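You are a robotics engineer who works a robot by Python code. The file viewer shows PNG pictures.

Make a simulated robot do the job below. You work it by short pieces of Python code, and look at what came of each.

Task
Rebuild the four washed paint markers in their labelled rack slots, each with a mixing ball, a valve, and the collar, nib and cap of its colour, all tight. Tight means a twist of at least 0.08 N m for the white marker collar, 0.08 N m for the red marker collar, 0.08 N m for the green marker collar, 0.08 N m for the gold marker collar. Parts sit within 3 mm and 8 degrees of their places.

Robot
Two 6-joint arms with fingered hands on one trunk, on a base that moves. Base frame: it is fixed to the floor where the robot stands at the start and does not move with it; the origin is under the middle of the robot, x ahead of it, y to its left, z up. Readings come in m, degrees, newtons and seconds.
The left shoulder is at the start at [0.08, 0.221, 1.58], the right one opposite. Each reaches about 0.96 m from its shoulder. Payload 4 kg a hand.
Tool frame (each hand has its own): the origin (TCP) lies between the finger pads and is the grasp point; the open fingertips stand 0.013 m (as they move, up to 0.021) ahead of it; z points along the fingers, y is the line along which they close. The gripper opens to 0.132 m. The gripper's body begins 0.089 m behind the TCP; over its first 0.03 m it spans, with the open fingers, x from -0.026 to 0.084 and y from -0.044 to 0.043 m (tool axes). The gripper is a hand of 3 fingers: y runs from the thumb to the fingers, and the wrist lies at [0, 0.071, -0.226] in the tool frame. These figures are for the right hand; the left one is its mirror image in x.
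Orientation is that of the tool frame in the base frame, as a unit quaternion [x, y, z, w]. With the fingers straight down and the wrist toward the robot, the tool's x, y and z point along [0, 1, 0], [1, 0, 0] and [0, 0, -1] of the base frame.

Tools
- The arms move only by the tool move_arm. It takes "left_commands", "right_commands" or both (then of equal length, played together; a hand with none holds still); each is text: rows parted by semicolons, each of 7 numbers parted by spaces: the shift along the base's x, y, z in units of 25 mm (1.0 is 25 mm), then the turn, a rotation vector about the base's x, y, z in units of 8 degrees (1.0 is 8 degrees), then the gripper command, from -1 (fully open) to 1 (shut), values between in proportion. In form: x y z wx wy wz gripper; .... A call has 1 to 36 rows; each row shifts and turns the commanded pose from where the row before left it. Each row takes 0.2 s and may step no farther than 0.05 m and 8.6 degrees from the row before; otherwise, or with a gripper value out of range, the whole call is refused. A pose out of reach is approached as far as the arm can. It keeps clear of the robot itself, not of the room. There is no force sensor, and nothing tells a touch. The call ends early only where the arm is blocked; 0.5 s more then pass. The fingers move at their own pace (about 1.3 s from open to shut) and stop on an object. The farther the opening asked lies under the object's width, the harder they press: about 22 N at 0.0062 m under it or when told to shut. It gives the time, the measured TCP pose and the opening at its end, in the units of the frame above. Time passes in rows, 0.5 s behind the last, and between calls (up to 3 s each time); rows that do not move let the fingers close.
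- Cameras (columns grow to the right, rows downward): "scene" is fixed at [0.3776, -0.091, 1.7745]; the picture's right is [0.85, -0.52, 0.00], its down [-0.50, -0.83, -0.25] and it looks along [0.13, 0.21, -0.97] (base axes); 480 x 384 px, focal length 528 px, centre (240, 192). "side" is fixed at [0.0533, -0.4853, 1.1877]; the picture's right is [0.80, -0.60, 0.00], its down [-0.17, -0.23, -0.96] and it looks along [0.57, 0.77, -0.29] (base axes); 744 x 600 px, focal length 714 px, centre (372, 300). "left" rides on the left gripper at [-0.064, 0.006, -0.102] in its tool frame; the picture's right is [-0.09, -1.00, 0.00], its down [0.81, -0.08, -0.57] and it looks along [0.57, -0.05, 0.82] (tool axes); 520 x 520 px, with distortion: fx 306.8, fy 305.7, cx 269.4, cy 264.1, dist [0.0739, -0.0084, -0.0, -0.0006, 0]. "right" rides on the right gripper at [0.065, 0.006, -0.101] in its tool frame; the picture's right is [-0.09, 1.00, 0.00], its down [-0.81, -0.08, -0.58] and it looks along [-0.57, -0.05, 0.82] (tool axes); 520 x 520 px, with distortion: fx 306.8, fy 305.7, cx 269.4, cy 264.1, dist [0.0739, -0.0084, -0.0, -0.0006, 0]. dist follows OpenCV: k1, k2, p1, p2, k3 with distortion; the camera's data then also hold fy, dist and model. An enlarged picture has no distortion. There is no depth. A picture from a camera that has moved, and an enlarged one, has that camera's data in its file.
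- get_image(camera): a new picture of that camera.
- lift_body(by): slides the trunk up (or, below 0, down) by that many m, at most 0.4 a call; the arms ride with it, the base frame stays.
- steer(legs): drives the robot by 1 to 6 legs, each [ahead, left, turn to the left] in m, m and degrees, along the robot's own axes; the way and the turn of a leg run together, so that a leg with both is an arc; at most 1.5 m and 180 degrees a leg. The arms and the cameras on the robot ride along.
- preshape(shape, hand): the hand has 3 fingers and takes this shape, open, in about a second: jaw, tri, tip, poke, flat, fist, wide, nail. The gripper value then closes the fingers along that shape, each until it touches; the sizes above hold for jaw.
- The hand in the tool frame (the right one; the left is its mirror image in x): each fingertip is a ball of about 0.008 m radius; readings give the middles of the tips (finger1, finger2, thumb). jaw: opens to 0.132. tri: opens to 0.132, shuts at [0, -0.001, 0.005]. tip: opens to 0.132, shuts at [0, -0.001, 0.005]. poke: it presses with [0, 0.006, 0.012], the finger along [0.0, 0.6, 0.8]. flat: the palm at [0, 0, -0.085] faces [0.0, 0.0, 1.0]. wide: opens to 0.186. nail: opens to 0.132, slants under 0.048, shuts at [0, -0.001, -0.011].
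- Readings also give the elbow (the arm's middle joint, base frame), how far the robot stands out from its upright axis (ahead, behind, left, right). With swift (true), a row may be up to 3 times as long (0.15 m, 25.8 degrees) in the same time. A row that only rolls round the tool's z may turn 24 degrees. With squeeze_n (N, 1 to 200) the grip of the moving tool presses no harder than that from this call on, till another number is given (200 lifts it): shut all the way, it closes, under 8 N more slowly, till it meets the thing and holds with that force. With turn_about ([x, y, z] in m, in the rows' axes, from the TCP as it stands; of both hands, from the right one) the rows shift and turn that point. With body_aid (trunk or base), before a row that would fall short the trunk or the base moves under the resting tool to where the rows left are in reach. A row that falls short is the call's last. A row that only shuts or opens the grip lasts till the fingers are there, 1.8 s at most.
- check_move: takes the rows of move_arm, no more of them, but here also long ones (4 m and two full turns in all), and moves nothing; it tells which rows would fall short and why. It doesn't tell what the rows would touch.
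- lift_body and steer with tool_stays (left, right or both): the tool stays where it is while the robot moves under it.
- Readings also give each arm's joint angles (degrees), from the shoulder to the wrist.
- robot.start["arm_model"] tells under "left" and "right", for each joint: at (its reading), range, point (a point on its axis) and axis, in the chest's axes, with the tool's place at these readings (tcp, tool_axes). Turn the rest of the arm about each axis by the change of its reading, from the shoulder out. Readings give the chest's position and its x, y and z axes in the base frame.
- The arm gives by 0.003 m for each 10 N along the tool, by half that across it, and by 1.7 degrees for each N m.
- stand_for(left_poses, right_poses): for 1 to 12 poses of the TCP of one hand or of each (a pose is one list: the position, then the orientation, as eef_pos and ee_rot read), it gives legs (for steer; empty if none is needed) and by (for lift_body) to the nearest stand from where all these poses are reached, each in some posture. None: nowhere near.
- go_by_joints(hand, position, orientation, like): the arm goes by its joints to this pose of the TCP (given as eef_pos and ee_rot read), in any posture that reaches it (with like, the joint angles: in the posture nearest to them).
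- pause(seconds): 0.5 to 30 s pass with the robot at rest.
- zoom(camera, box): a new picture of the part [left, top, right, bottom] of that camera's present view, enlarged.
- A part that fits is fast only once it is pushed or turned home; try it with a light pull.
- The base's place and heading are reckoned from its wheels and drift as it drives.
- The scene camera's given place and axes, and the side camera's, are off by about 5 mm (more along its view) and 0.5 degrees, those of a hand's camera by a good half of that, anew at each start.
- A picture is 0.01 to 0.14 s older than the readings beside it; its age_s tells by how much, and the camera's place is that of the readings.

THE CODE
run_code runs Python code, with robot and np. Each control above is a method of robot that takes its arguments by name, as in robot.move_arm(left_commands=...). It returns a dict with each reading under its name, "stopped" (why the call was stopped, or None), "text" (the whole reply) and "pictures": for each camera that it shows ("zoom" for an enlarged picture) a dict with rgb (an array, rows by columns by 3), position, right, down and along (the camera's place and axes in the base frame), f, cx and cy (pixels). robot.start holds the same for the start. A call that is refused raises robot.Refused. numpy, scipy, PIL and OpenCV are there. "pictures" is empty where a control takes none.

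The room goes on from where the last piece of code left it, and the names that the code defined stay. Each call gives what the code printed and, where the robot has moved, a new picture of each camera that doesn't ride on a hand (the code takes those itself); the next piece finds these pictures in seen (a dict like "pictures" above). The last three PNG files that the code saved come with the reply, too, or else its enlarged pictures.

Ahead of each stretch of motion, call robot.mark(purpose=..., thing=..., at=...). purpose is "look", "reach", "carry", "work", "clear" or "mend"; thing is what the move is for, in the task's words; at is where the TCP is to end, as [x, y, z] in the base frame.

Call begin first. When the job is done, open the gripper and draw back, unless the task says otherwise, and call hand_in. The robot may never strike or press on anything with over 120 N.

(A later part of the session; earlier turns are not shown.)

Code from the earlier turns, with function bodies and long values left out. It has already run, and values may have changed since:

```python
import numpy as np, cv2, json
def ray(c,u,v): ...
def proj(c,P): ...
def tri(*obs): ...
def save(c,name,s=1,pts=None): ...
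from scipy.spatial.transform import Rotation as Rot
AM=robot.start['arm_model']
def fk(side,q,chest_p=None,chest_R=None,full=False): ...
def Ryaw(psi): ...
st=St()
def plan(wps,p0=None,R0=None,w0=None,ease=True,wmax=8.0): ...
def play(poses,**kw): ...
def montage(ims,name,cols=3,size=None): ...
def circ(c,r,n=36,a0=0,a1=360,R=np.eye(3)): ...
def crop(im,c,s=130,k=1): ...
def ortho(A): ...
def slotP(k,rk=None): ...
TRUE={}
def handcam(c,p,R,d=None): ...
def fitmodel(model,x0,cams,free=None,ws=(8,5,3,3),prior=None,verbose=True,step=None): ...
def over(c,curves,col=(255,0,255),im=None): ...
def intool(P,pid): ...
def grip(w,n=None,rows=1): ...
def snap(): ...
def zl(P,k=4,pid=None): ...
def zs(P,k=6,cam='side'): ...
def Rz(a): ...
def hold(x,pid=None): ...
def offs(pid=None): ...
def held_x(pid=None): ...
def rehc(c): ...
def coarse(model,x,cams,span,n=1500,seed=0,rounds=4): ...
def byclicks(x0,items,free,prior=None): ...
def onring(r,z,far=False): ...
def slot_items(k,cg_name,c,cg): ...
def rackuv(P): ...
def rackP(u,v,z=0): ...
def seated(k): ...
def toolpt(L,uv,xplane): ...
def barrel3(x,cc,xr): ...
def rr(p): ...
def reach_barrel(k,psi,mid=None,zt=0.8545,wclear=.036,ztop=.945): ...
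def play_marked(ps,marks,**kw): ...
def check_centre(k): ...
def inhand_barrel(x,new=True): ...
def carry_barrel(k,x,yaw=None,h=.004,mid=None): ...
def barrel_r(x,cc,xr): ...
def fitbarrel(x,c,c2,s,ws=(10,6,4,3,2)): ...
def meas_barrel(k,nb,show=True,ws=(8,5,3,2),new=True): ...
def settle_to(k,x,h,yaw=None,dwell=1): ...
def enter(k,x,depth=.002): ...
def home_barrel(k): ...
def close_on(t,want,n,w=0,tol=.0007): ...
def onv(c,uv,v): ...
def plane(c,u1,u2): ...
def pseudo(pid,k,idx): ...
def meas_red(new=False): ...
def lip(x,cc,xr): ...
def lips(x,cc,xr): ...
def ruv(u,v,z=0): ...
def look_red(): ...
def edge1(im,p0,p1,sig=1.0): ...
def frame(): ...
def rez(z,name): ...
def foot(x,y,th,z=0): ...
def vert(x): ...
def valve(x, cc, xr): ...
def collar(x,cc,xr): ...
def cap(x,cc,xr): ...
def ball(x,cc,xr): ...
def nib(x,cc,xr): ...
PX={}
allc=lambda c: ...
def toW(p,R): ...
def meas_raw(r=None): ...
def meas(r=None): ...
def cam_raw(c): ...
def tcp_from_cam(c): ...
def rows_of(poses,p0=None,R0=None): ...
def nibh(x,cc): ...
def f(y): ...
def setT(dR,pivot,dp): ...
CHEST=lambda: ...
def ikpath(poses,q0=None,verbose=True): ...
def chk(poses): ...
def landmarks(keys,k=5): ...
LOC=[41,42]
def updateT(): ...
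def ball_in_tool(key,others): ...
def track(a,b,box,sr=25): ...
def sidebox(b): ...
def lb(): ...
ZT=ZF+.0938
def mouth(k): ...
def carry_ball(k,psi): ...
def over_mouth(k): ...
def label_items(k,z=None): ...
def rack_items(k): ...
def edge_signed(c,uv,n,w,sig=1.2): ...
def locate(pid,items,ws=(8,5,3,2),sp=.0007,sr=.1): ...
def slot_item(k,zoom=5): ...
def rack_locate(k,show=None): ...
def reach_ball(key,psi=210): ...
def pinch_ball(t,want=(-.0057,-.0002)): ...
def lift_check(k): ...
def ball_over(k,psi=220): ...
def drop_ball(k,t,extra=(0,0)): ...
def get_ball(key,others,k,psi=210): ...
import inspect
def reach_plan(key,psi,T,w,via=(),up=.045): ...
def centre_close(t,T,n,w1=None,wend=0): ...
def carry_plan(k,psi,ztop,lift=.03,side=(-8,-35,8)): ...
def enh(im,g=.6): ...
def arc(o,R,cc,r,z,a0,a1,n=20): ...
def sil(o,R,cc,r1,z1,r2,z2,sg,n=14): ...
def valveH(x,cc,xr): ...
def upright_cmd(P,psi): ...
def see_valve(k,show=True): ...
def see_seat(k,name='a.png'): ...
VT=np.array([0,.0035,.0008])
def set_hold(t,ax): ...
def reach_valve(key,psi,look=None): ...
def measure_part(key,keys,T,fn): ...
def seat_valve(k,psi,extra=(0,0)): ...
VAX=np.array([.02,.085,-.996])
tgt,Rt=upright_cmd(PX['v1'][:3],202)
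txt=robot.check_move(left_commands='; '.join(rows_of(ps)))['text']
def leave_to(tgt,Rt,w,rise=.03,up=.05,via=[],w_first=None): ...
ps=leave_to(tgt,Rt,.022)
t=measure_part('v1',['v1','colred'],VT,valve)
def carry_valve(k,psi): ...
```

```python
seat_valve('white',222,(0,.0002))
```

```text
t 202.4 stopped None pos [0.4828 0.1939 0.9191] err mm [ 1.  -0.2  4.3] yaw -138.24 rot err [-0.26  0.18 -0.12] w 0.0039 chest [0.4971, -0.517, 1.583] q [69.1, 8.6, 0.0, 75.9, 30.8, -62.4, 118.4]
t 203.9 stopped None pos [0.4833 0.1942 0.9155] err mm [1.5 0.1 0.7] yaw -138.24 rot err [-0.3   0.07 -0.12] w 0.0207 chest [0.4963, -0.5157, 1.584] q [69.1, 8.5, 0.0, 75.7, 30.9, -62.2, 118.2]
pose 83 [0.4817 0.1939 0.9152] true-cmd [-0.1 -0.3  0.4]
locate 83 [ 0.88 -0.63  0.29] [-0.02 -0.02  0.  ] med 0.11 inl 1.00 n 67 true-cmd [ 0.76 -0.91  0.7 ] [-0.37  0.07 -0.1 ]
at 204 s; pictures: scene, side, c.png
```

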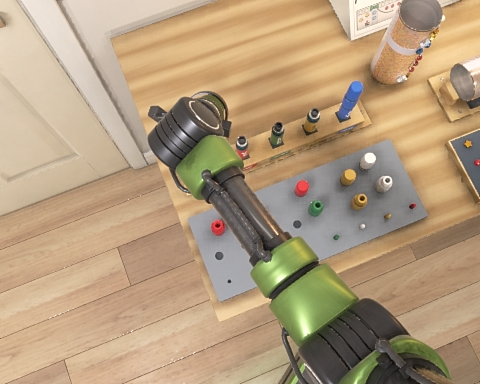

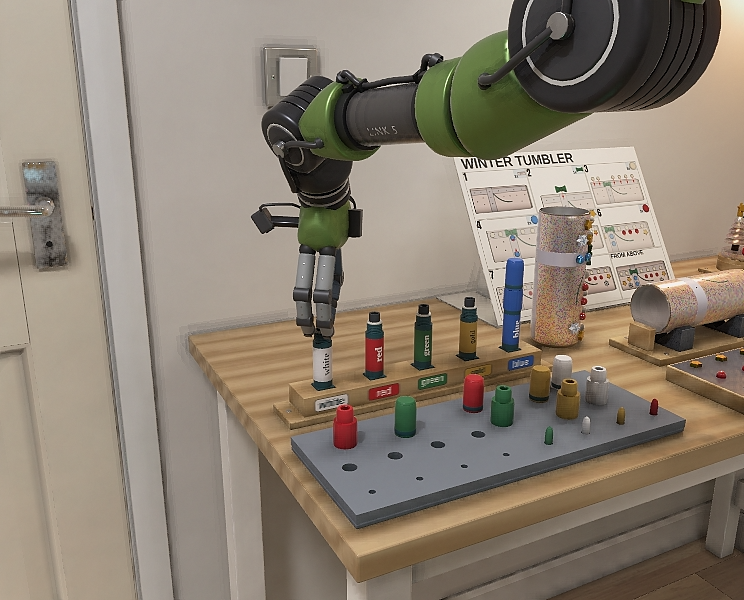

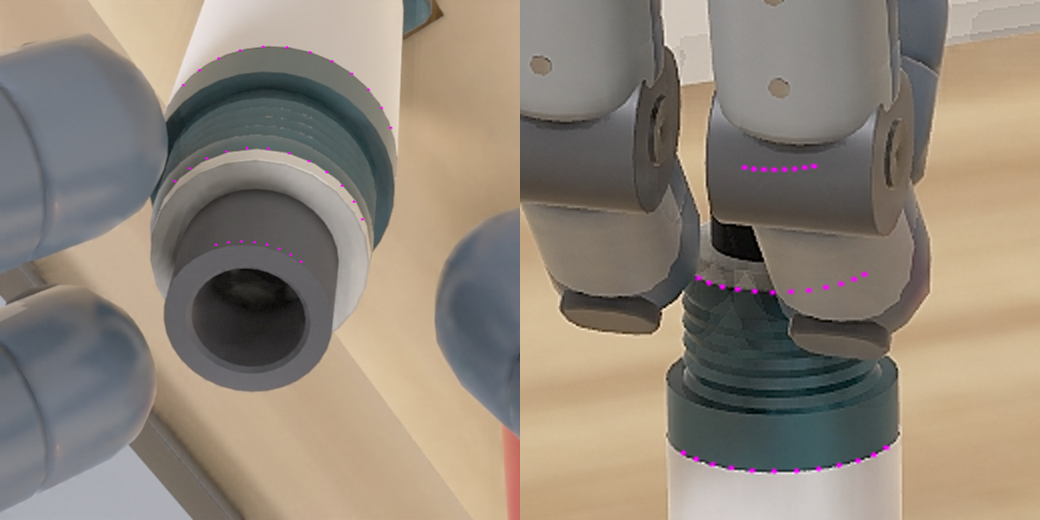

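```python
save(enh(st.L['rgb']),'a.png',2)
p,R=TRUE[st.pid];s=zs(p+[0,0,.04],3);save(s,'b.png')
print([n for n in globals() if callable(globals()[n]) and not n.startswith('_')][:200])
```

```text
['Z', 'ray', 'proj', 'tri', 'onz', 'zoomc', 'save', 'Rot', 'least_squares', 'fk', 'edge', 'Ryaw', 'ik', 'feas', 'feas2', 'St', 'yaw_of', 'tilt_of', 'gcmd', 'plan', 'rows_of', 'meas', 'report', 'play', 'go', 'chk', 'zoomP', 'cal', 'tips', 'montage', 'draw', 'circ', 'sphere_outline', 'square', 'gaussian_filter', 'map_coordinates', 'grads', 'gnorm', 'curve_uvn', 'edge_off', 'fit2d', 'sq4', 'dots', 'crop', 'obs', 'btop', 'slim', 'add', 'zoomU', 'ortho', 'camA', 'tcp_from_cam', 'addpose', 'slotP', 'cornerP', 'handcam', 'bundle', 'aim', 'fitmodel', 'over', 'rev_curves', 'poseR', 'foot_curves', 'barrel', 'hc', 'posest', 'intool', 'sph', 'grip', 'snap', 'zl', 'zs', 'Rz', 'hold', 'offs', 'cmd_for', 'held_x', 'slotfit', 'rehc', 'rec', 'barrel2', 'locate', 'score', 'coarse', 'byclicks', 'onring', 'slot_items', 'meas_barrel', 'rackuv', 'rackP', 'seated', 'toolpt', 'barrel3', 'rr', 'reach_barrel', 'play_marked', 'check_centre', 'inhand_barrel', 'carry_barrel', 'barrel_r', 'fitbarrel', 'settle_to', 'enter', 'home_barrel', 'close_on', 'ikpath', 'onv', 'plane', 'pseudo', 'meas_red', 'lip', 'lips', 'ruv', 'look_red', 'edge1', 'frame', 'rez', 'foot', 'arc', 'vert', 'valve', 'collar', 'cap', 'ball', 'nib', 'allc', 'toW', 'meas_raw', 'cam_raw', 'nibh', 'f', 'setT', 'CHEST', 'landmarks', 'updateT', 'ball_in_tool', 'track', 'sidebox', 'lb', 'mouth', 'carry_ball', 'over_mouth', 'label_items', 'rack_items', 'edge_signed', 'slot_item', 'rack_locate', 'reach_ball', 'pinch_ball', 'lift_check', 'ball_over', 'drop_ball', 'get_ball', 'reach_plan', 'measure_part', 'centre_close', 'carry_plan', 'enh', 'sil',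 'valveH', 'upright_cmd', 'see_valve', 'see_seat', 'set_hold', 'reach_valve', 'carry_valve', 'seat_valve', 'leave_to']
at 204 s; pictures: a.png, b.png
```

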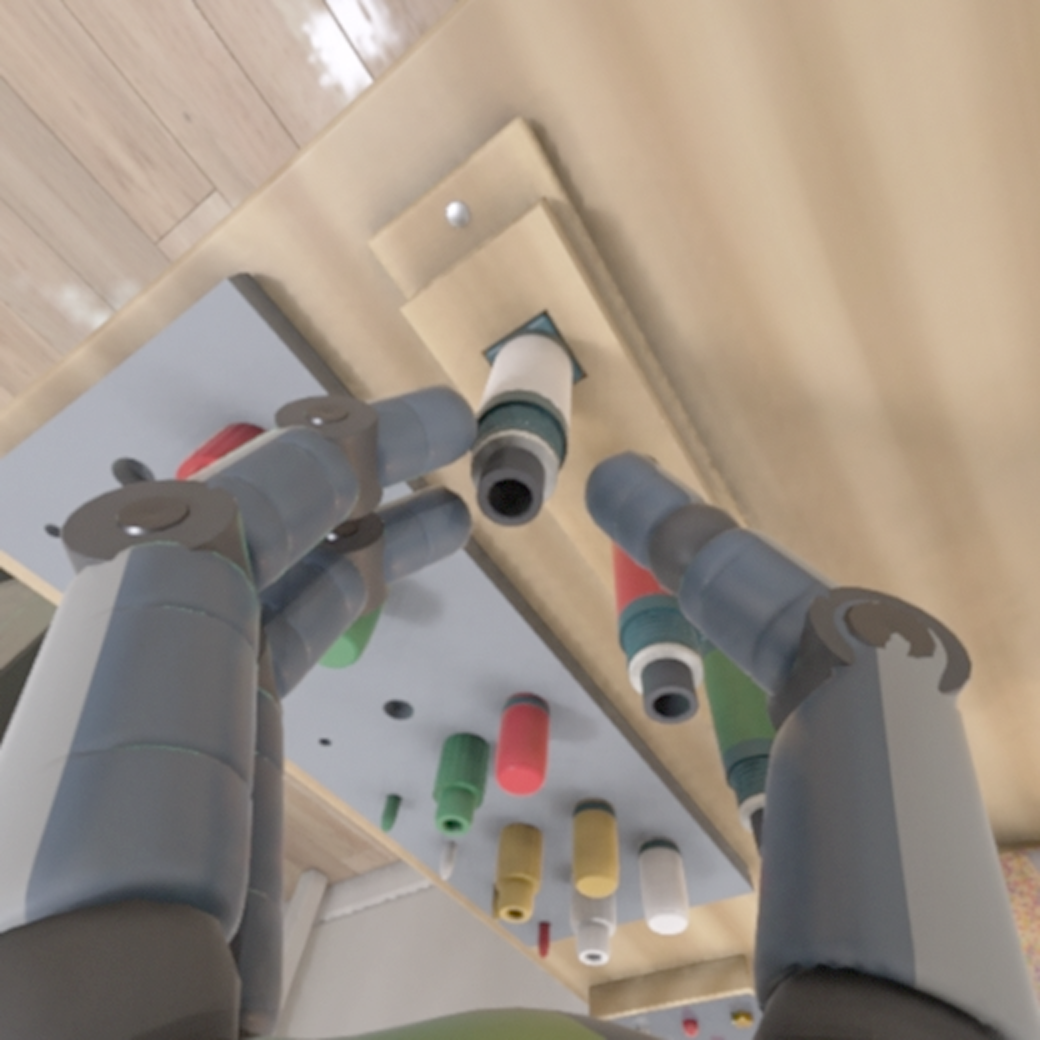

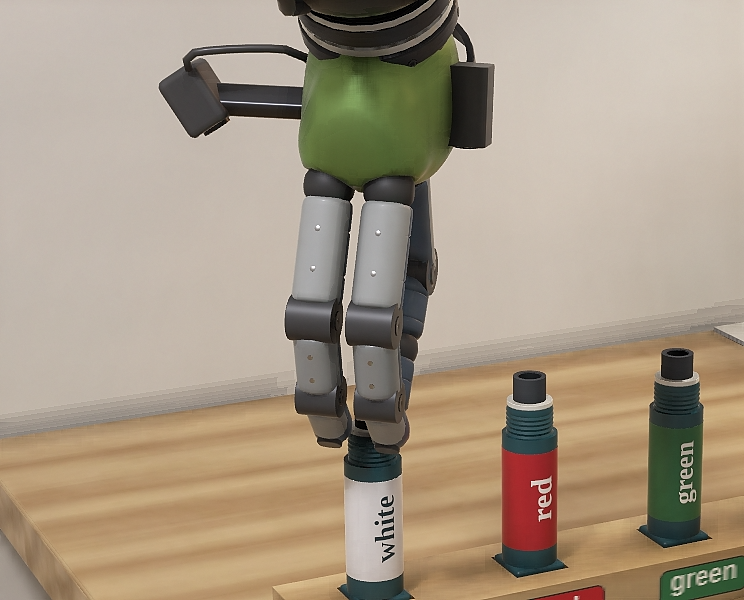

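```python
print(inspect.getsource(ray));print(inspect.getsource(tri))
c=handcam(st.L,*TRUE[st.pid]);p,R=TRUE[st.pid]
def onx(uv,x):
    d=R.T@ray(c,*np.array(uv)/2) if len(inspect.signature(ray).parameters)==3 else R.T@np.ravel(ray(c,np.array(uv)/2));o=R.T@(c['position']-p);return np.round((o+d*(x-o[0])/d[0])*1e3,1)
print('finger knuckle centre',onx((152,515),-.0225),'outer',onx((62,533),-.022),'inner',onx((240,505),-.022))
print('finger 2nd joint',onx((325,413),-.021),'outer',onx((275,418),-.0205))
print('thumb knuckle',onx((890,628),-.011),'outer',onx((970,672),-.0105),onx((808,615),-.0105))
s=zs(slotP('blue')+[0,0,.09],5);save(s,'a.png')
for h in(.8923,.92,.94,.95,.96):print(h,proj(s,np.r_[slotP('blue')[:2],h]))
```

```text
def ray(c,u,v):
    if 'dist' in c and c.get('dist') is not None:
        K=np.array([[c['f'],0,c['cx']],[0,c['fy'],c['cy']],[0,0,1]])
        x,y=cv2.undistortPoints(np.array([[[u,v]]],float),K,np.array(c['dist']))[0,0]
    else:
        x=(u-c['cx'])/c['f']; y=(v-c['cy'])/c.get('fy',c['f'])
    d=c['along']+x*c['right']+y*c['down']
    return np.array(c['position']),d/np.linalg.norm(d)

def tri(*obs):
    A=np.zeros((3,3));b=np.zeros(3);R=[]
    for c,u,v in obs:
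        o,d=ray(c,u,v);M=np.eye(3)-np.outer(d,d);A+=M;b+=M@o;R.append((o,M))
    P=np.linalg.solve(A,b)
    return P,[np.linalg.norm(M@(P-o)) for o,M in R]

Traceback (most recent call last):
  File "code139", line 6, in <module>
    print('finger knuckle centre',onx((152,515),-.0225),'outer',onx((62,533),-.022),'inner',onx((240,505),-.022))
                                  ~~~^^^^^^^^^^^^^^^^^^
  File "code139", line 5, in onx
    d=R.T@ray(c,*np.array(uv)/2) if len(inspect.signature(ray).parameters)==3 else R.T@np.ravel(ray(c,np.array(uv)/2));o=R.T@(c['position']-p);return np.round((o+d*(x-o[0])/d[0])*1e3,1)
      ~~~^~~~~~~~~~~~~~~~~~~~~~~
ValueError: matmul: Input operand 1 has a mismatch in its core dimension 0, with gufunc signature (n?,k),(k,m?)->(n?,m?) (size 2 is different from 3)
at 204 s; pictures: none, as the robot has not moved
```

```python
def onx(uv,x):
    o,d=ray(c,*np.array(uv)/2);d=R.T@d;o=R.T@(o-p);return np.round((o+d*(x-o[0])/d[0])*1e3,1)
print('finger knuckle centre',onx((152,515),-.0225),'outer',onx((62,533),-.022),'inner',onx((240,505),-.022))
print('finger 2nd joint',onx((325,413),-.021),'outer',onx((275,418),-.0205))
print('thumb knuckle',onx((890,628),-.011),'outer',onx((970,672),-.0105),onx((808,615),-.0105))
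s=zs(slotP('blue')+[0,0,.09],5)
cv=[circ(np.r_[slotP('blue')[:2],h],.0118,24,0,360,np.eye(3)) for h in(.8923,.9183,.9343,.9583)]
save(over(s,cv),'a.png')
```

```text
finger knuckle centre [-22.5  44.  -45.5] outer [-22.   51.2 -49.2] inner [-22.   36.3 -41.6]
finger 2nd joint [-21.   34.5 -12.9] outer [-20.5  41.4 -15.2]
thumb knuckle [-11.  -48.  -43.2] outer [-10.5 -55.  -49.6] [-10.5 -37.9 -41.3]
at 204 s; pictures: a.png
```

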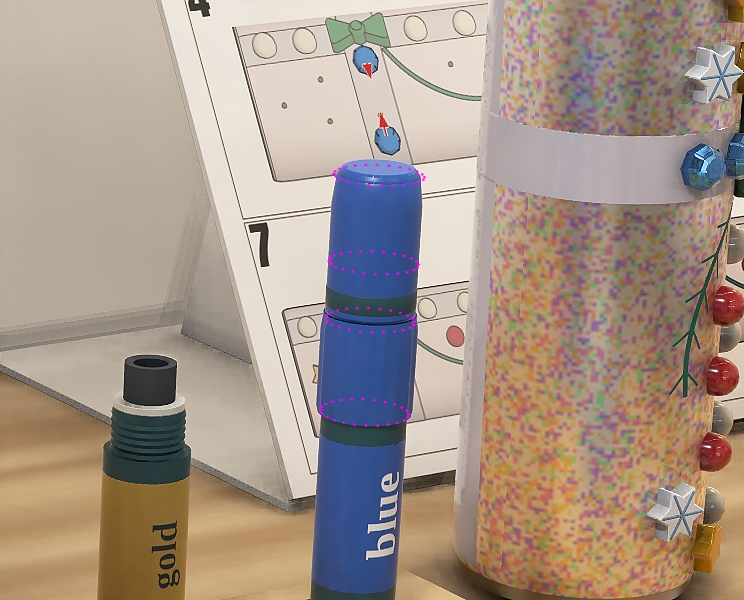

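```python
SH=np.array([.467,-.2815]);print(AM['left']['range'])
q0=None
def twist_ok(r,z,az=80):
    P=np.r_[SH+r*np.array([np.cos(np.radians(az)),np.sin(np.radians(az))]),z]
    ps=[(P,Ryaw(az+a),0) for a in np.arange(140,-141,-20)]
    cp,cR=CHEST();Q=ikpath(ps,verbose=False);e=[]
    for q,(p,R,w) in zip(Q,ps):
        a,b=fk('left',q,cp,ortho(cR));e.append(np.linalg.norm(a-p-[-.001,0,.003])*1e3+Rot.from_matrix(b@R.T).magnitude()*200)
    return max(e),Q
for z in(.87,.89,.905,.92,.935,.95,.97):
    row=[]
    for r in(.36,.40,.44,.467,.49,.52,.55):
        e,Q=twist_ok(r,z);row.append('%s%4.0f/%3.0f'%('*' if e<.3 else ' ',Q[:,5].min(),Q[:,3].min()))
    print(z,' '.join(row))
```

```text
[[-107.0, 107.0], [-66.0, 124.0], [0.0, 0.0], [2.0, 147.0], [-164.0, 164.0], [-115.0, 115.0], [-172.0, 172.0]]
0.87 *-115/ 64 *-112/ 53 *-106/ 38   -97/  2   -92/  2   -90/  2   -88/  2
0.89  -115/ 69  -115/ 59 *-112/ 46 *-106/ 32   -97/  2   -93/  2   -91/  2
0.905  -115/ 74  -115/ 62  -115/ 51 *-111/ 40 *-103/ 23   -96/  2   -93/  2
0.92  -115/ 78  -115/ 66  -115/ 52 *-115/ 46 *-110/ 34   -98/  2   -96/  2
0.935  -115/ 83  -115/ 71  -115/ 53  -115/ 45 *-114/ 40  -103/  2   -98/  2
0.95  -115/ 87  -115/ 76  -115/ 57  -115/ 41  -115/ 39 *-110/ 27  -100/  2
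0.97  -115/ 92  -115/ 83  -115/ 67  -115/ 29  -115/ 32  -115/ 34  -104/  2
at 204 s; pictures: none, as the robot has not moved
```

```python
CT=np.array([0,.0022,-.023]);CAX=np.array([0,.03,-1.])
set_hold(CT,CAX);st.off=np.array([.0004,-.0005,.0008]);tgt,Rt=upright_cmd(PX['colred'][:3],243);print(PX['colred'],tgt)
ps=leave_to(tgt,Rt,.036,up=.06)
for p,R,w in ps: print(np.round(p,4),round(w,3))
Q=ikpath(ps);chk(ps)
```

```text
[ 0.4381  0.0825  0.8579  0.      0.      0.      0.0089  0.0128 -0.0161  0.0082  0.0051 -0.042 ] [0.4384 0.0844 0.834 ]
[0.4818 0.1942 0.922 ] 0.022
[0.4817 0.1938 0.9352] 0.022
[0.4759 0.1791 0.9448] 0.022
[0.4654 0.1527 0.9402] 0.023
[0.455  0.1264 0.9234] 0.028
[0.4452 0.1017 0.9047] 0.033
[0.44   0.0884 0.8836] 0.036
[0.4385 0.0846 0.8653] 0.036
[0.4384 0.0844 0.8464] 0.036
[0.4384 0.0844 0.8374] 0.036
[0.4384 0.0844 0.834 ] 0.036
[0.4384 0.0844 0.834 ] 0.036
ik err 0.0000 min [ 69.  -8.   0.  77.  29. -67. 119.] max [ 77.   8.   0.  91.  33. -45. 130.] dq [2. 4. 0. 5. 2. 6. 4.]
every row is in reach
at 204 s; pictures: scene, side
```

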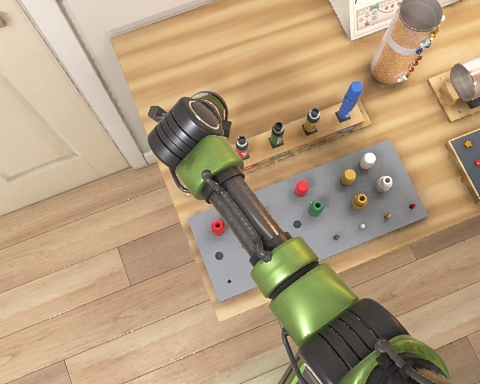

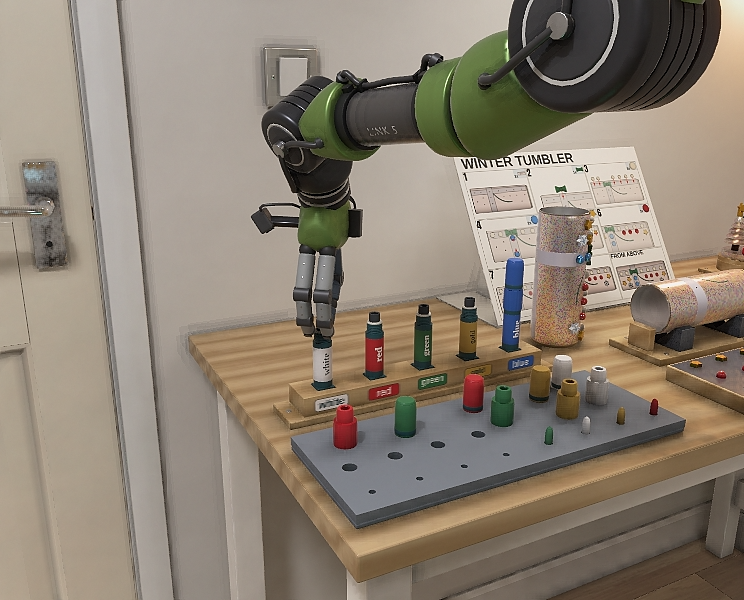

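```python
robot.mark(purpose='reach',thing='red collar',at=rr(tgt));r=play(ps)
def measure_col(key,keys,T):
    snap();x=PX[key];z=zl(x[:3]+[0,0,-.018],3.5);o=x[:3];I=np.eye(3)
    cv=[arc(o,I,z,.0051,0,0,350,36),arc(o,I,z,.0124,-.042,-45,45)]
    it=[(z,cv)]+landmarks(keys);locate(st.pid,it,ws=(8,5,3,2));LOC.append(st.pid)
    t=intool(o,st.pid);print(key,'in tool mm',np.round(t*1e3,2),'want',T*1e3,'tips',st.last['left_fingertips'])
    s=zs(o+[0,0,-.02],6);c=proj(s,o+[0,0,-.02])[0]
    montage([over(rehc(z),cv,(0,255,255),im=enh(z['rgb'])),crop(over(s,collar(x,s,x),(0,255,255)),c,173,1.5)],'a.png',2)
    return t
t=measure_col('colred',[],CT)
```

```text
t 206.5 stopped None pos [0.4385 0.0847 0.8349] err mm [0.2 0.3 0.8] yaw -117.12 rot err [-0.24 -0.05  0.01] w 0.0344 chest [0.4967, -0.5169, 1.5831] q [77.0, -6.0, 0.0, 77.6, 33.5, -45.0, 123.0]
pose 84 [0.4384 0.0842 0.8346] true-cmd [-0.  -0.2  0.5]
locate 84 [ 0.68 -0.44 -0.16] [-0.01 -0.02  0.  ] med 0.55 inl 0.58 n 48 true-cmd [ 0.68 -0.61  0.39] [-0.39 -0.07 -0.02]
colred in tool mm [ -0.25   2.22 -23.42] want [  0.    2.2 -23. ] tips [[-0.0124, 0.026, 0.0061], [0.0116, 0.0259, 0.006], [-0.0002, -0.0266, 0.0051]]
at 207 s; pictures: scene, side, a.png
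```

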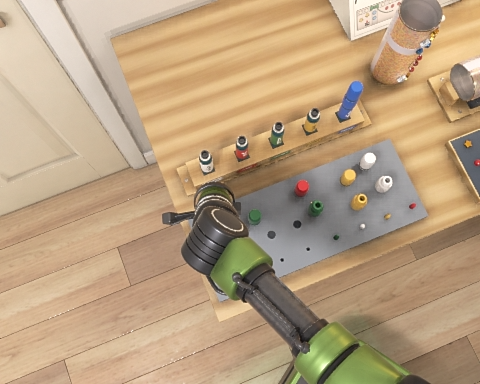

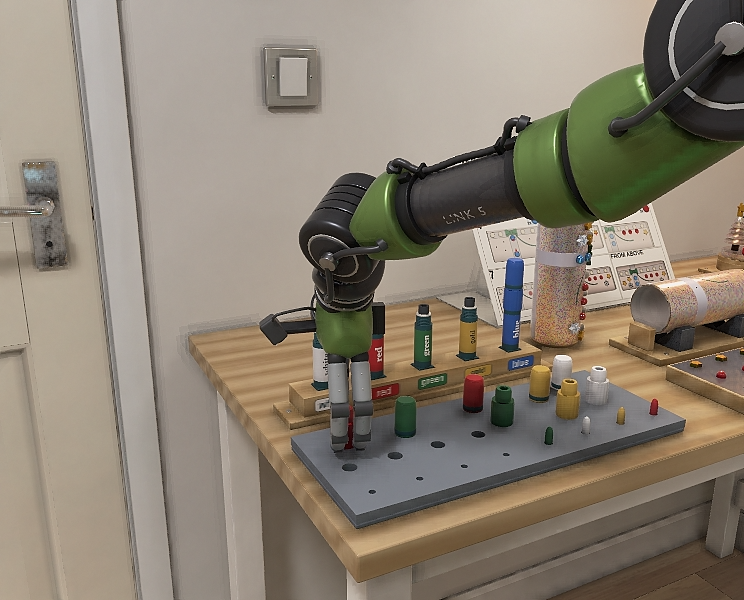

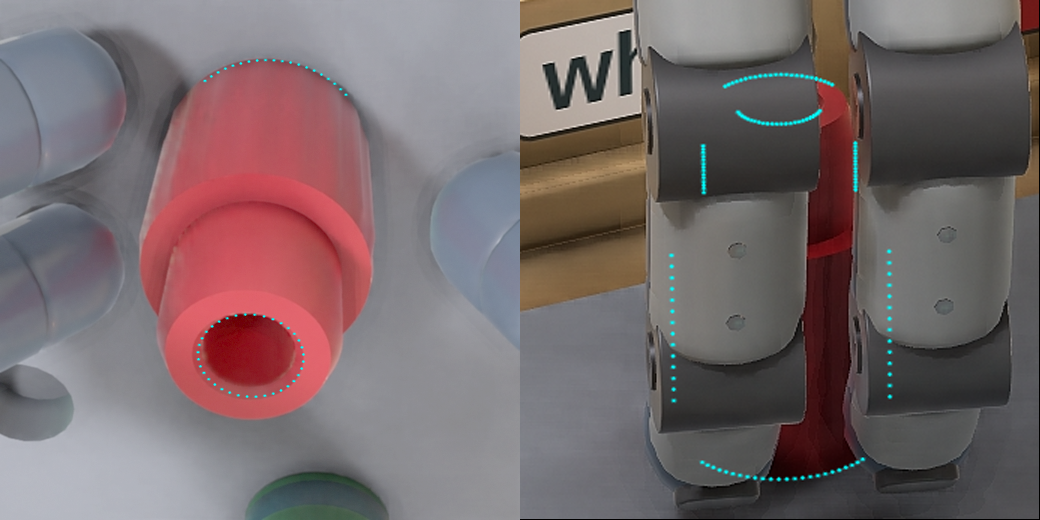

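```python
def collarH(x,cc,xr):
    o,R=vert(x);rt,rh,ru,zs1,rs,rl,rb,zb=x[6:14]
    if cc['name']=='left':
        return [arc(o,R,cc,rt,0,-60,60),arc(o,R,cc,rt,0,125,235),arc(o,R,cc,rh,0,-70,70),arc(o,R,cc,ru,zs1,-55,55),arc(o,R,cc,rs,zs1,-60,60),arc(o,R,cc,rb,zb,-45,45)]
    return [sil(o,R,cc,rl,-.036,rl,-.041,1,8),sil(o,R,cc,rl,-.036,rl,-.041,-1,8),arc(o,R,cc,rb,zb,-60,60,30)]
z=zl(PX['colred'][:3]+[0,0,-.018],3.5)
x0=np.r_[PX['colred'][:3],0,0,0,.0082,.0051,.00905,-.0161,.0122,.01285,.0124,-.042]
xc=fitmodel(collarH,x0,[z],free=[0,1,6,7,8,10,12],ws=(8,5,3,2),prior=[.001,.001,1,1,1,1,.001,.001,.001,1,.001,1,.001,1])
print(np.round(xc,5),np.round((xc-x0)[:3]*1e3,2))
save(over(z,collarH(xc,z,xc),(0,255,255),im=enh(z['rgb'])),'a.png',1.6)
```

```text
left n 118 / 120 med 0.16 inl 0.85
[ 0.4381  0.0822  0.8579  0.      0.      0.      0.008   0.0052  0.0081 -0.0161  0.0114  0.0129  0.0127 -0.042 ] [-0.   -0.29  0.  ]
at 207 s; pictures: a.png
```

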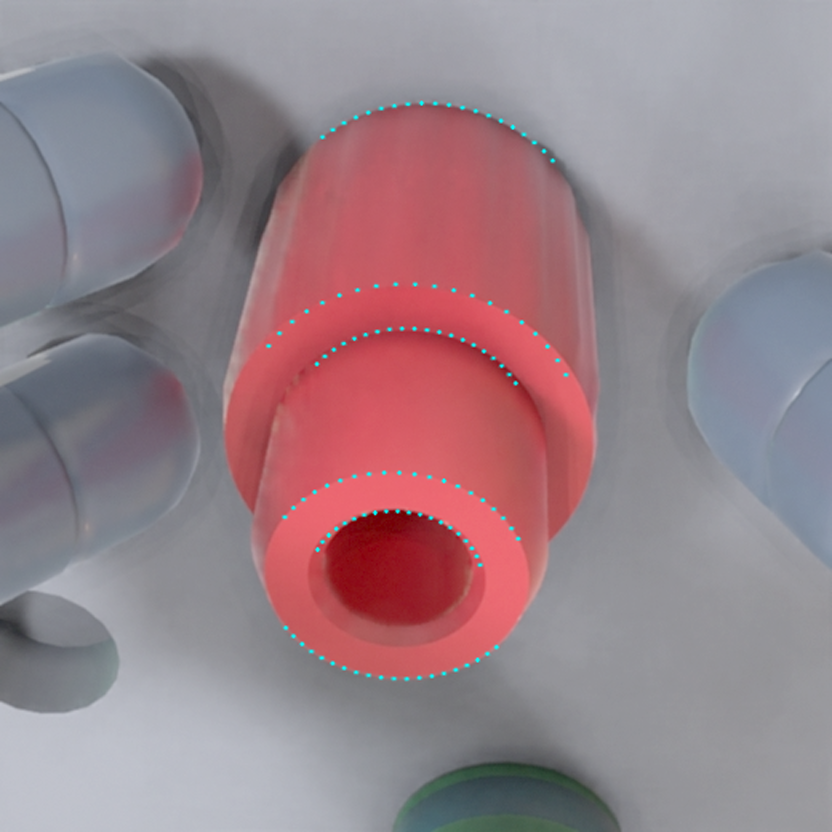

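```python
x0=xc.copy();x0[8]=.00905;x0[9]=-.0175;x0[10]=.0123
xc=fitmodel(collarH,x0,[z],free=[0,1,6,7,9,10,12],ws=(5,3,2),prior=[.001,.001,1,1,1,1,.001,.001,.001,.002,.001,1,.001,1]);print(np.round(xc,5));CDIM=xc[6:].copy()
r=grip(0,10);print(r['left_fingertips']);snap()
z=zl(PX['colred'][:3]+[0,0,-.018],3.5)
x=fitmodel(collarH,xc,[z],free=[0,1,3,4],ws=(8,5,3,2));print(np.round(x[:5],4));hold(x);print(st.ht*1e3,st.hR[:,2])
save(over(z,collarH(x,z,x),(0,255,255),im=enh(z['rgb'])),'a.png',1.2)
```

```text
left n 110 / 120 med 0.14 inl 0.85
[ 0.4381  0.0822  0.8579  0.      0.      0.      0.008   0.0052  0.0091 -0.0157  0.0117  0.0129  0.0127 -0.042 ]
t 208.1 stopped None pos [0.4384 0.0849 0.835 ] err mm [0.1 0.5 0.9] yaw -117.12 rot err [-0.21  0.06  0.01] w 0.0172 chest [0.4967, -0.5169, 1.583] q [77.0, -6.0, 0.0, 77.6, 33.5, -44.9, 122.9]
[[-0.0118, 0.0158, 0.0055], [0.0127, 0.0164, 0.0049], [-0.0005, -0.0172, 0.0042]]
pose 85 [0.4383 0.0844 0.8347] true-cmd [-0.1  0.   0.6]
    left n 102 / 120 med 0.48 inl 0.70
[ 0.4378  0.0817  0.8579  1.4175 -0.4773]
[  0.7909   3.3047 -23.1545] [ 0.0039  0.0547 -0.9985]
at 208 s; pictures: scene, side, a.png
```

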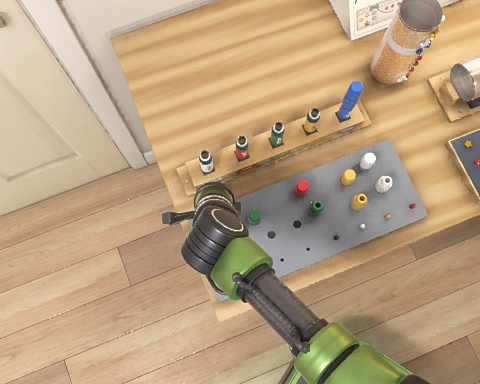

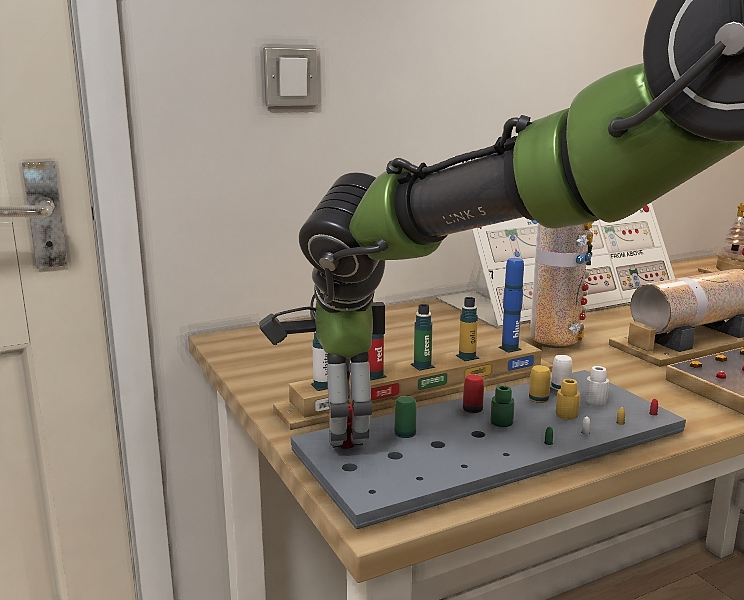

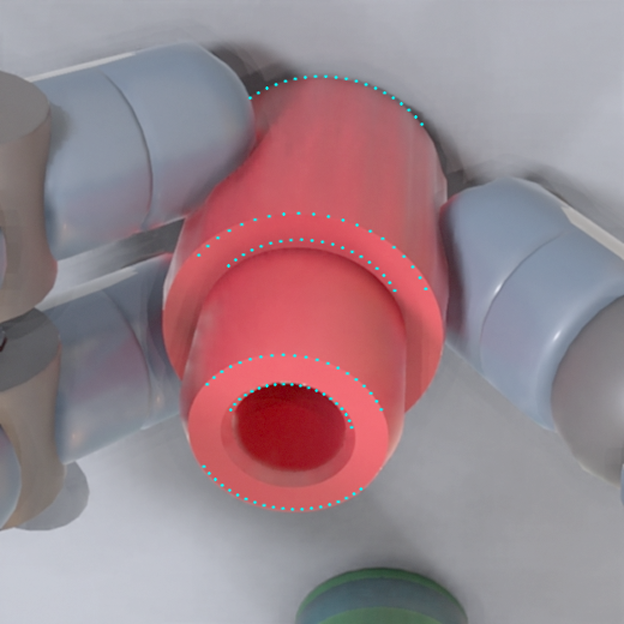

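```python
x0=x.copy();x0[8:11]=[.00905,-.0148,.0123]
x=fitmodel(collarH,x0,[z],free=[0,1,3,4,9,10],ws=(5,3,2));print(np.round(x,5));CDIM=x[6:].copy();hold(x);print(st.ht*1e3,st.hR[:,2])
ZV=ZT+.0117
def carry_part(k,psi,ztop,thing,lift=.085,side=(-12,-35,12)):
    m=mouth(k);tgt,Rt=upright_cmd(np.r_[m[:2],ztop],psi)
    ps=plan([dict(p=st.p+[0,0,.012],v=.008),dict(p=st.p+[0,0,lift],v=.025,r=.035),dict(p=tgt+ruv(*side),R=Rt,v=.035,r=.025),dict(p=tgt+[0,0,.006],v=.02,r=.005),dict(p=tgt,v=.008)]);ps+=[ps[-1]]
    txt=robot.check_move(left_commands='; '.join(rows_of(ps)))['text']
    if not txt.startswith('every row'): print(txt);return None
    robot.mark(purpose='carry',thing=thing,at=rr(tgt));r=play(ps);print(r['left_fingertips']);return r
def see_collar(k,loc=True,name='a.png'):
    snap()
    if loc: rack_locate(k)
    x=held_x();x[5]=0;x=np.r_[x,CDIM];z=zl(x[:3]+[0,0,-.028],3);s=zs(x[:3]+[0,0,-.042],6);m=mouth(k)
    x=fitmodel(collarH,x,[z,s],free=[0,1,2,3,4],ws=(8,5,3,2),prior=[.002,.002,.001,4,4]+[1]*9);hold(x)
    o,R=vert(x);bot=o+R@[0,0,-.042];print('collar',np.round(x[:5],4),'bottom-mouth mm',np.round((bot-m)*1e3,2),'ht',np.round(st.ht*1e3,2),np.round(st.hR[:,2],3))
    cv=lambda c:[arc(m,np.eye(3),c,.0115,-.0178,-60,60)]+([arc(m,np.eye(3),c,.00935,0,-60,60)] if bot[2]>m[2]+.004 else [])
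    c=proj(s,x[:3]+[0,0,-.045])[0]
    montage([over(z,cv(z),(0,255,0),over(z,collarH(x,z,x),(0,255,255),im=enh(z['rgb']))),crop(over(s,cv(s),(0,255,0),over(s,collarH(x,s,x),(0,255,255))),c,130,2)],name,2)
    return x,bot
st.off=np.array([.0002,-.0012,.001])
r=carry_part('red',240,ZV+.003+.042,'red collar')
if r: x,bot=see_collar('red')
```

```text
left n 120 / 120 med 0.27 inl 0.77
[ 0.4378  0.0816  0.8579  1.4004 -0.4752  0.      0.008   0.0052  0.0091 -0.0144  0.0123  0.0129  0.0127 -0.042 ]
[  0.7862   3.3614 -23.1529] [ 0.0038  0.0545 -0.9985]
t 210.9 stopped None pos [0.5493 0.1825 0.9402] err mm [0.6 0.5 3.7] yaw -120.20 rot err [-0.04  0.16 -0.09] w 0.0169 chest [0.497, -0.5165, 1.5831] q [58.9, 4.8, 0.0, 84.2, 17.1, -55.4, 151.0]
[[-0.0118, 0.0158, 0.0055], [0.0127, 0.0164, 0.0049], [-0.0005, -0.0172, 0.0042]]
pose 86 [0.5482 0.1822 0.9402] true-cmd [-0.5  0.2  3.8]
locate 86 [ 0.49 -0.87  0.13] [-0.03 -0.02  0.02] med 0.34 inl 0.85 n 68 true-cmd [-0.02 -0.67  3.91] [-0.16  0.2   0.01]
    left n 118 / 120 med 0.25 inl 0.94
    side n 33 / 46 med 0.78 inl 0.55
collar [0.5482 0.1791 0.9636 0.2918 0.0639] bottom-mouth mm [-0.29  0.63 17.56] ht [  0.73   3.42 -23.1 ] [ 0.003  0.056 -0.998]
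at 211 s; pictures: scene, side, a.png
```

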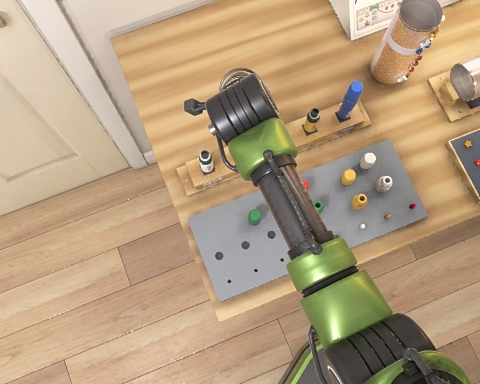

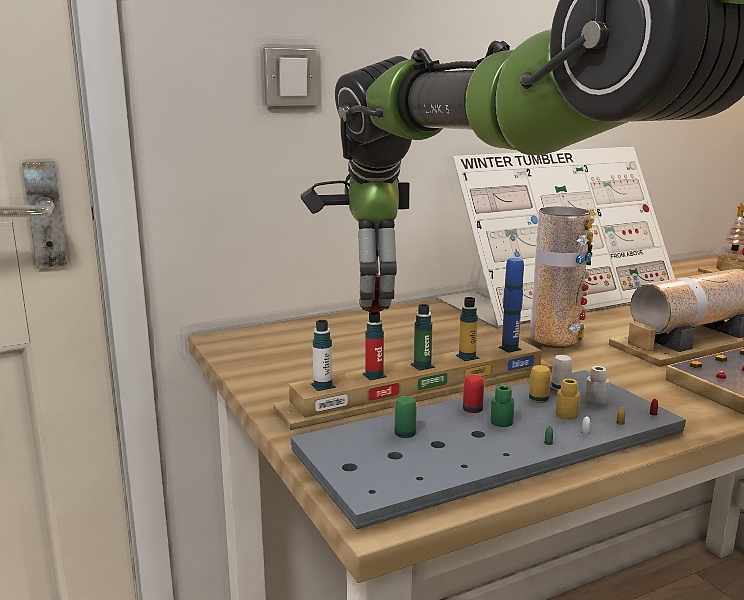

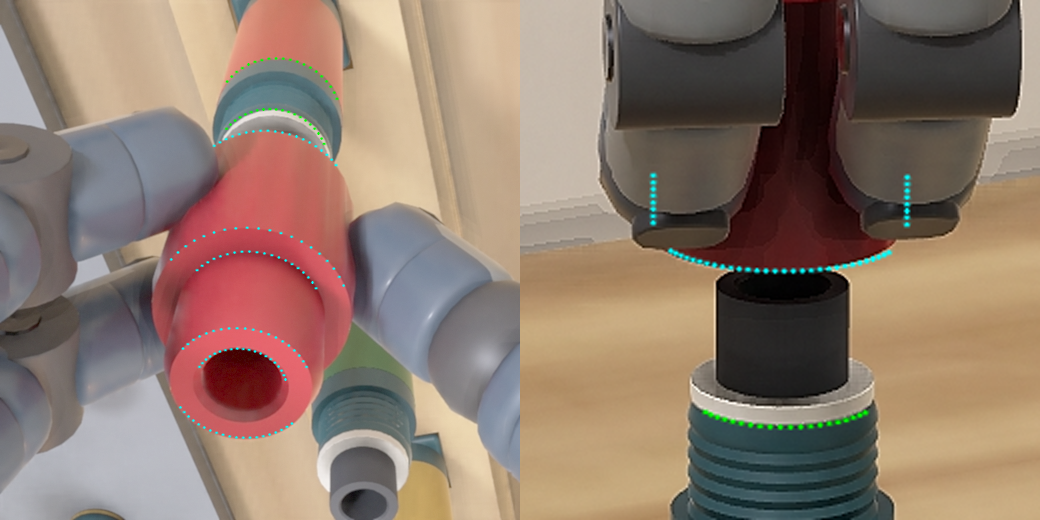

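```python
def collarH(x,cc,xr):
    o,R=vert(x);rt,rh,ru,zs1,rs,rl,rb,zb=x[6:14]
    if cc['name']=='left':
        return [arc(o,R,cc,rt,0,-60,60),arc(o,R,cc,rt,0,125,235),arc(o,R,cc,rh,0,-70,70),arc(o,R,cc,ru,zs1,-55,55),arc(o,R,cc,rs,zs1,-60,60),arc(o,R,cc,rb,zb,-40,40)]
    return [arc(o,R,cc,rb,zb,-45,45,30)]
offs();m=mouth('red');p0=st.p.copy();d=np.r_[(m-bot)[:2]*.8,0];D=bot[2]-m[2]+.003
robot.mark(purpose='carry',thing='red collar',at=rr(p0+d-[0,0,D]))
r=play([(p0+d-[0,0,h*D],st.R,0) for h in(.15,.4,.62,.76,.88,1,1)]);print(r['left_fingertips'])
x,bot=see_collar('red')
```

```text
t 212.3 stopped None pos [0.5492 0.1814 0.9178] err mm [ 0.3 -0.1  1.9] yaw -120.20 rot err [-0.04  0.16 -0.09] w 0.0164 chest [0.4971, -0.516, 1.5823] q [58.8, 5.2, 0.0, 80.0, 17.8, -51.7, 149.8]
[[-0.0118, 0.0158, 0.0055], [0.0127, 0.0164, 0.0049], [-0.0005, -0.0172, 0.0042]]
pose 87 [0.5488 0.1813 0.9173] true-cmd [-0.1 -0.2  1.4]
locate 87 [ 0.59 -1.24  0.24] [-0.04 -0.02  0.02] med 0.25 inl 0.85 n 68 true-cmd [ 0.49 -1.43  1.61] [-0.17  0.16 -0.03]
    left n 119 / 120 med 0.13 inl 0.95
    side n 30 / 30 med 0.26 inl 0.97
collar [ 0.5486  0.1786  0.9415 -0.6144  0.2749] bottom-mouth mm [-0.01 -0.47 -4.54] ht [  0.06   2.9  -23.89] [-0.001  0.04  -0.999]
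at 212 s; pictures: scene, side, a.png
```

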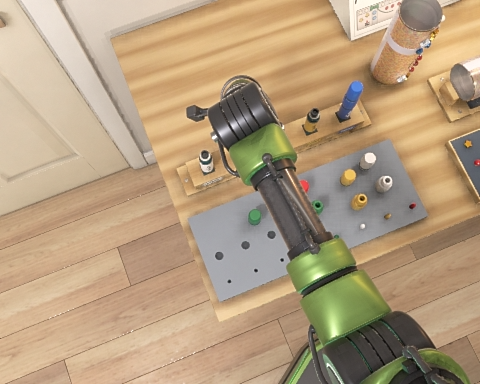

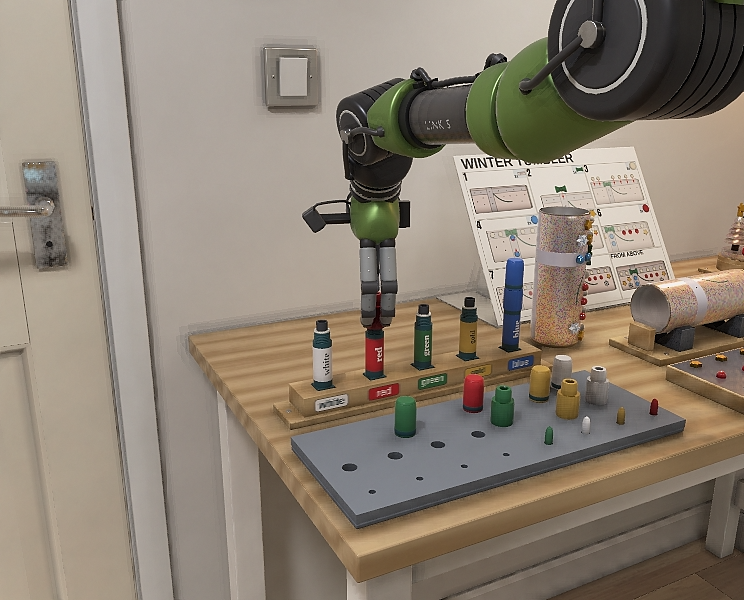

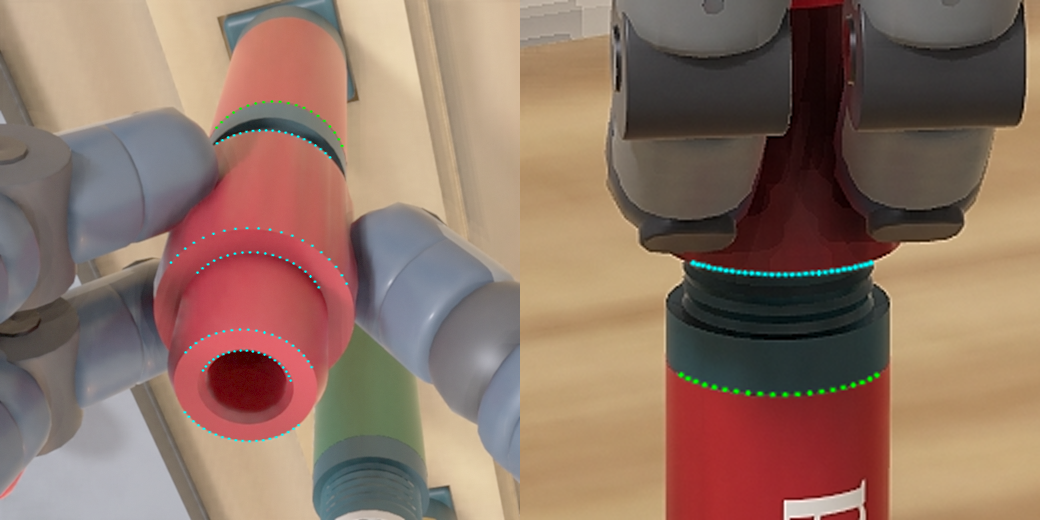

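```python
p0=st.p.copy()
r=play([(p0-[0,0,h],st.R,0) for h in(.002,.004,.005,.005)]);print(r['left_fingertips'])
x,bot=see_collar('red')
```

```text
t 213.2 stopped None pos [0.5494 0.1813 0.9141] err mm [ 0.5 -0.2  3.2] yaw -120.09 rot err [0.07 0.13 0.02] w 0.0163 chest [0.4978, -0.5155, 1.5843] q [58.8, 5.4, 0.0, 79.3, 18.0, -51.1, 149.5]
[[-0.0118, 0.0158, 0.0055], [0.0127, 0.0164, 0.0049], [-0.0005, -0.0172, 0.0042]]
pose 88 [0.5496 0.1813 0.9142] true-cmd [ 0.7 -0.2  3.3]
locate 88 [-0.13 -0.9   0.09] [-0.03  0.    0.01] med 0.09 inl 0.91 n 66 true-cmd [ 0.57 -1.14  3.43] [0.03 0.12 0.07]
    left n 118 / 120 med 0.26 inl 0.85
    side n 30 / 30 med 0.13 inl 0.97
collar [ 0.5483  0.179   0.9401 -0.4645  0.066 ] bottom-mouth mm [-0.22  0.01 -5.93] ht [ -0.41   3.05 -25.67] [-0.004  0.041 -0.999]
at 213 s; pictures: scene, side, a.png
```

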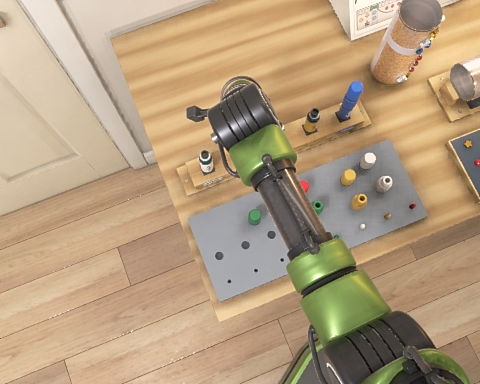

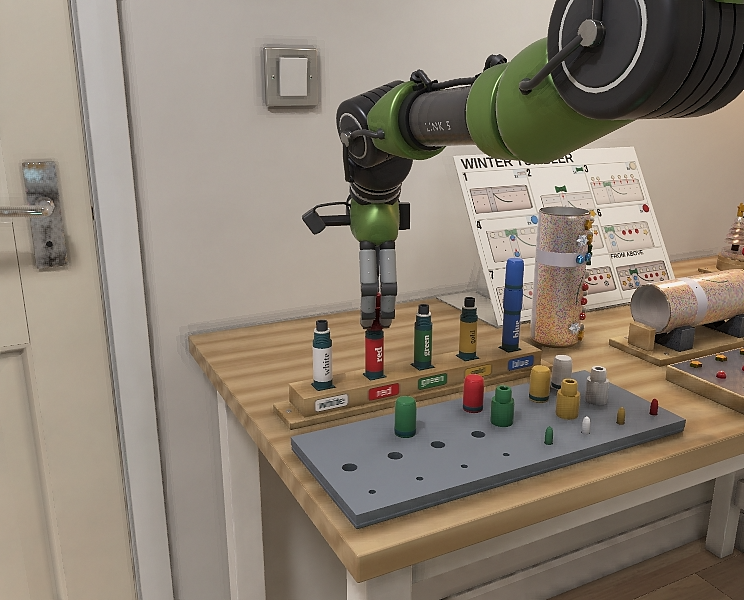

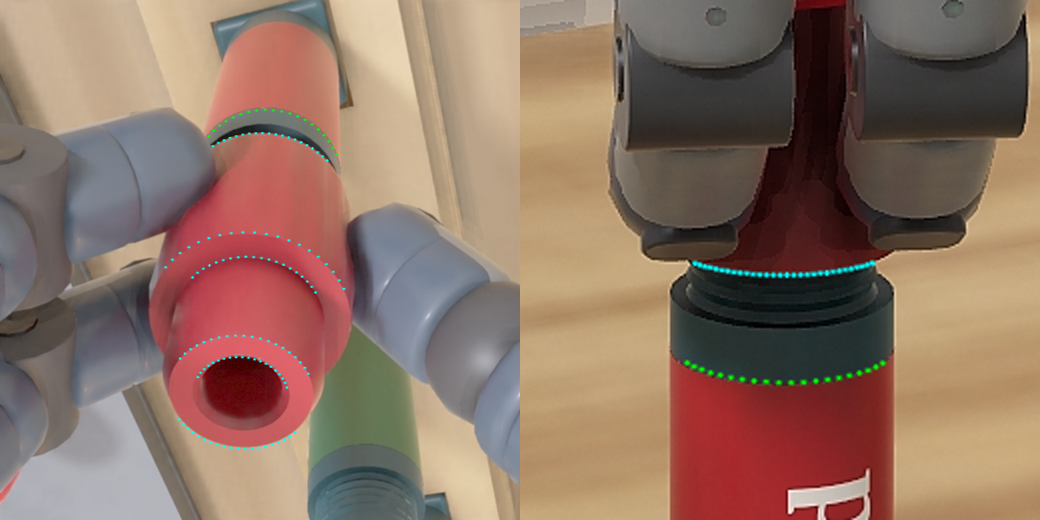

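```python
def twist_poses(A,deg,dz,step=8.4,p0=None,R0=None,w=0):
    p0=st.p if p0 is None else p0;R0=st.R if R0 is None else R0
    N=int(np.ceil(abs(deg)/step+.5));sp=np.ones(N);sp[0]=sp[-1]=.75 if N>2 else 1;f=np.cumsum(sp)/sp.sum();out=[]
    for u in f:
        Q=Rz(-deg*u);out.append((np.r_[A[:2],0]+Q@(p0-np.r_[A[:2],0])+[0,0,-dz*u],Q@R0,w))
    return out
def gap(k,span=45,x0=None):
    """height of the collar's lower rim above the barrel's shoulder, from the side camera"""
    m=mouth(k);s=zs(m+[0,0,-.008],6);I=np.eye(3)
    mb=lambda x,cc,xr:[arc(x[:3],I,cc,.0115,-.0178,-60,60),sil(x[:3],I,cc,.0115,-.022,.0115,-.034,1),sil(x[:3],I,cc,.0115,-.022,.0115,-.034,-1)]
    xb=fitmodel(mb,m,[s],[0,1,2],ws=(8,5,3),prior=[.001,.001,.001],verbose=False)
    mc=lambda x,cc,xr:[arc(x[:3],I,cc,.0127,0,-span,span,30)]
    xc=fitmodel(mc,np.r_[xb[:2],m[2]+(st.g-.0118 if x0 is None else x0)],[s],[2],ws=(10,6,3,2),verbose=False)
    st.g=xc[2]-(xb[2]-.0118);c=proj(s,m+[0,0,-.006])[0]
    print('gap mm %.2f'%(st.g*1e3),'barrel',np.round((xb-m)*1e3,2))
    return crop(over(s,mb(xb,s,xb),(0,255,0),over(s,mc(xc,s,xc),(0,255,255),im=enh(s['rgb'],.8))),c,130,2)
st.g=.006;g0=gap('red')
o,R=vert(x);A=o+R@[0,0,-.03]-(TRUE[st.pid][0]-st.p);print(A-st.p)
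ps=twist_poses(A,90,.0008);full=twist_poses(A,335,.004);Q=ikpath(full)
robot.mark(purpose='work',thing='red collar',at=rr(ps[-1][0]))
r=play(ps);print(r['left_fingertips']);snap();g1=gap('red');z=zl(held_x()[:3]+[0,0,-.028],3)
montage([enh(z['rgb']),g1],'a.png',2)
```

```text
gap mm 6.14 barrel [ 0.16  0.73 -0.44]
[-0.0013 -0.0016 -0.0042]
ik err 0.0093 min [  49.    5.    0.   48.  -38. -112. -172.] max [ 63.  27.   0.  78.  38. -46. 141.] dq [ 1.  2.  0.  2.  7.  5. 12.]
t 216.2 stopped None pos [0.551  0.1779 0.9149] err mm [ 1.8 -0.7  4.8] yaw 150.32 rot err [0.06 0.23 0.45] w 0.0166 chest [0.4978, -0.5153, 1.5842] q [62.2, 18.7, 0.0, 61.3, 33.0, -97.3, 62.6]
[[-0.0118, 0.0158, 0.0055], [0.0127, 0.0164, 0.0049], [-0.0005, -0.0172, 0.0042]]
pose 89 [0.5494 0.1785 0.9147] true-cmd [ 0.2 -0.2  4.6]
gap mm 5.67 barrel [ 0.39  0.68 -0.21]
at 216 s; pictures: scene, side, a.png
```

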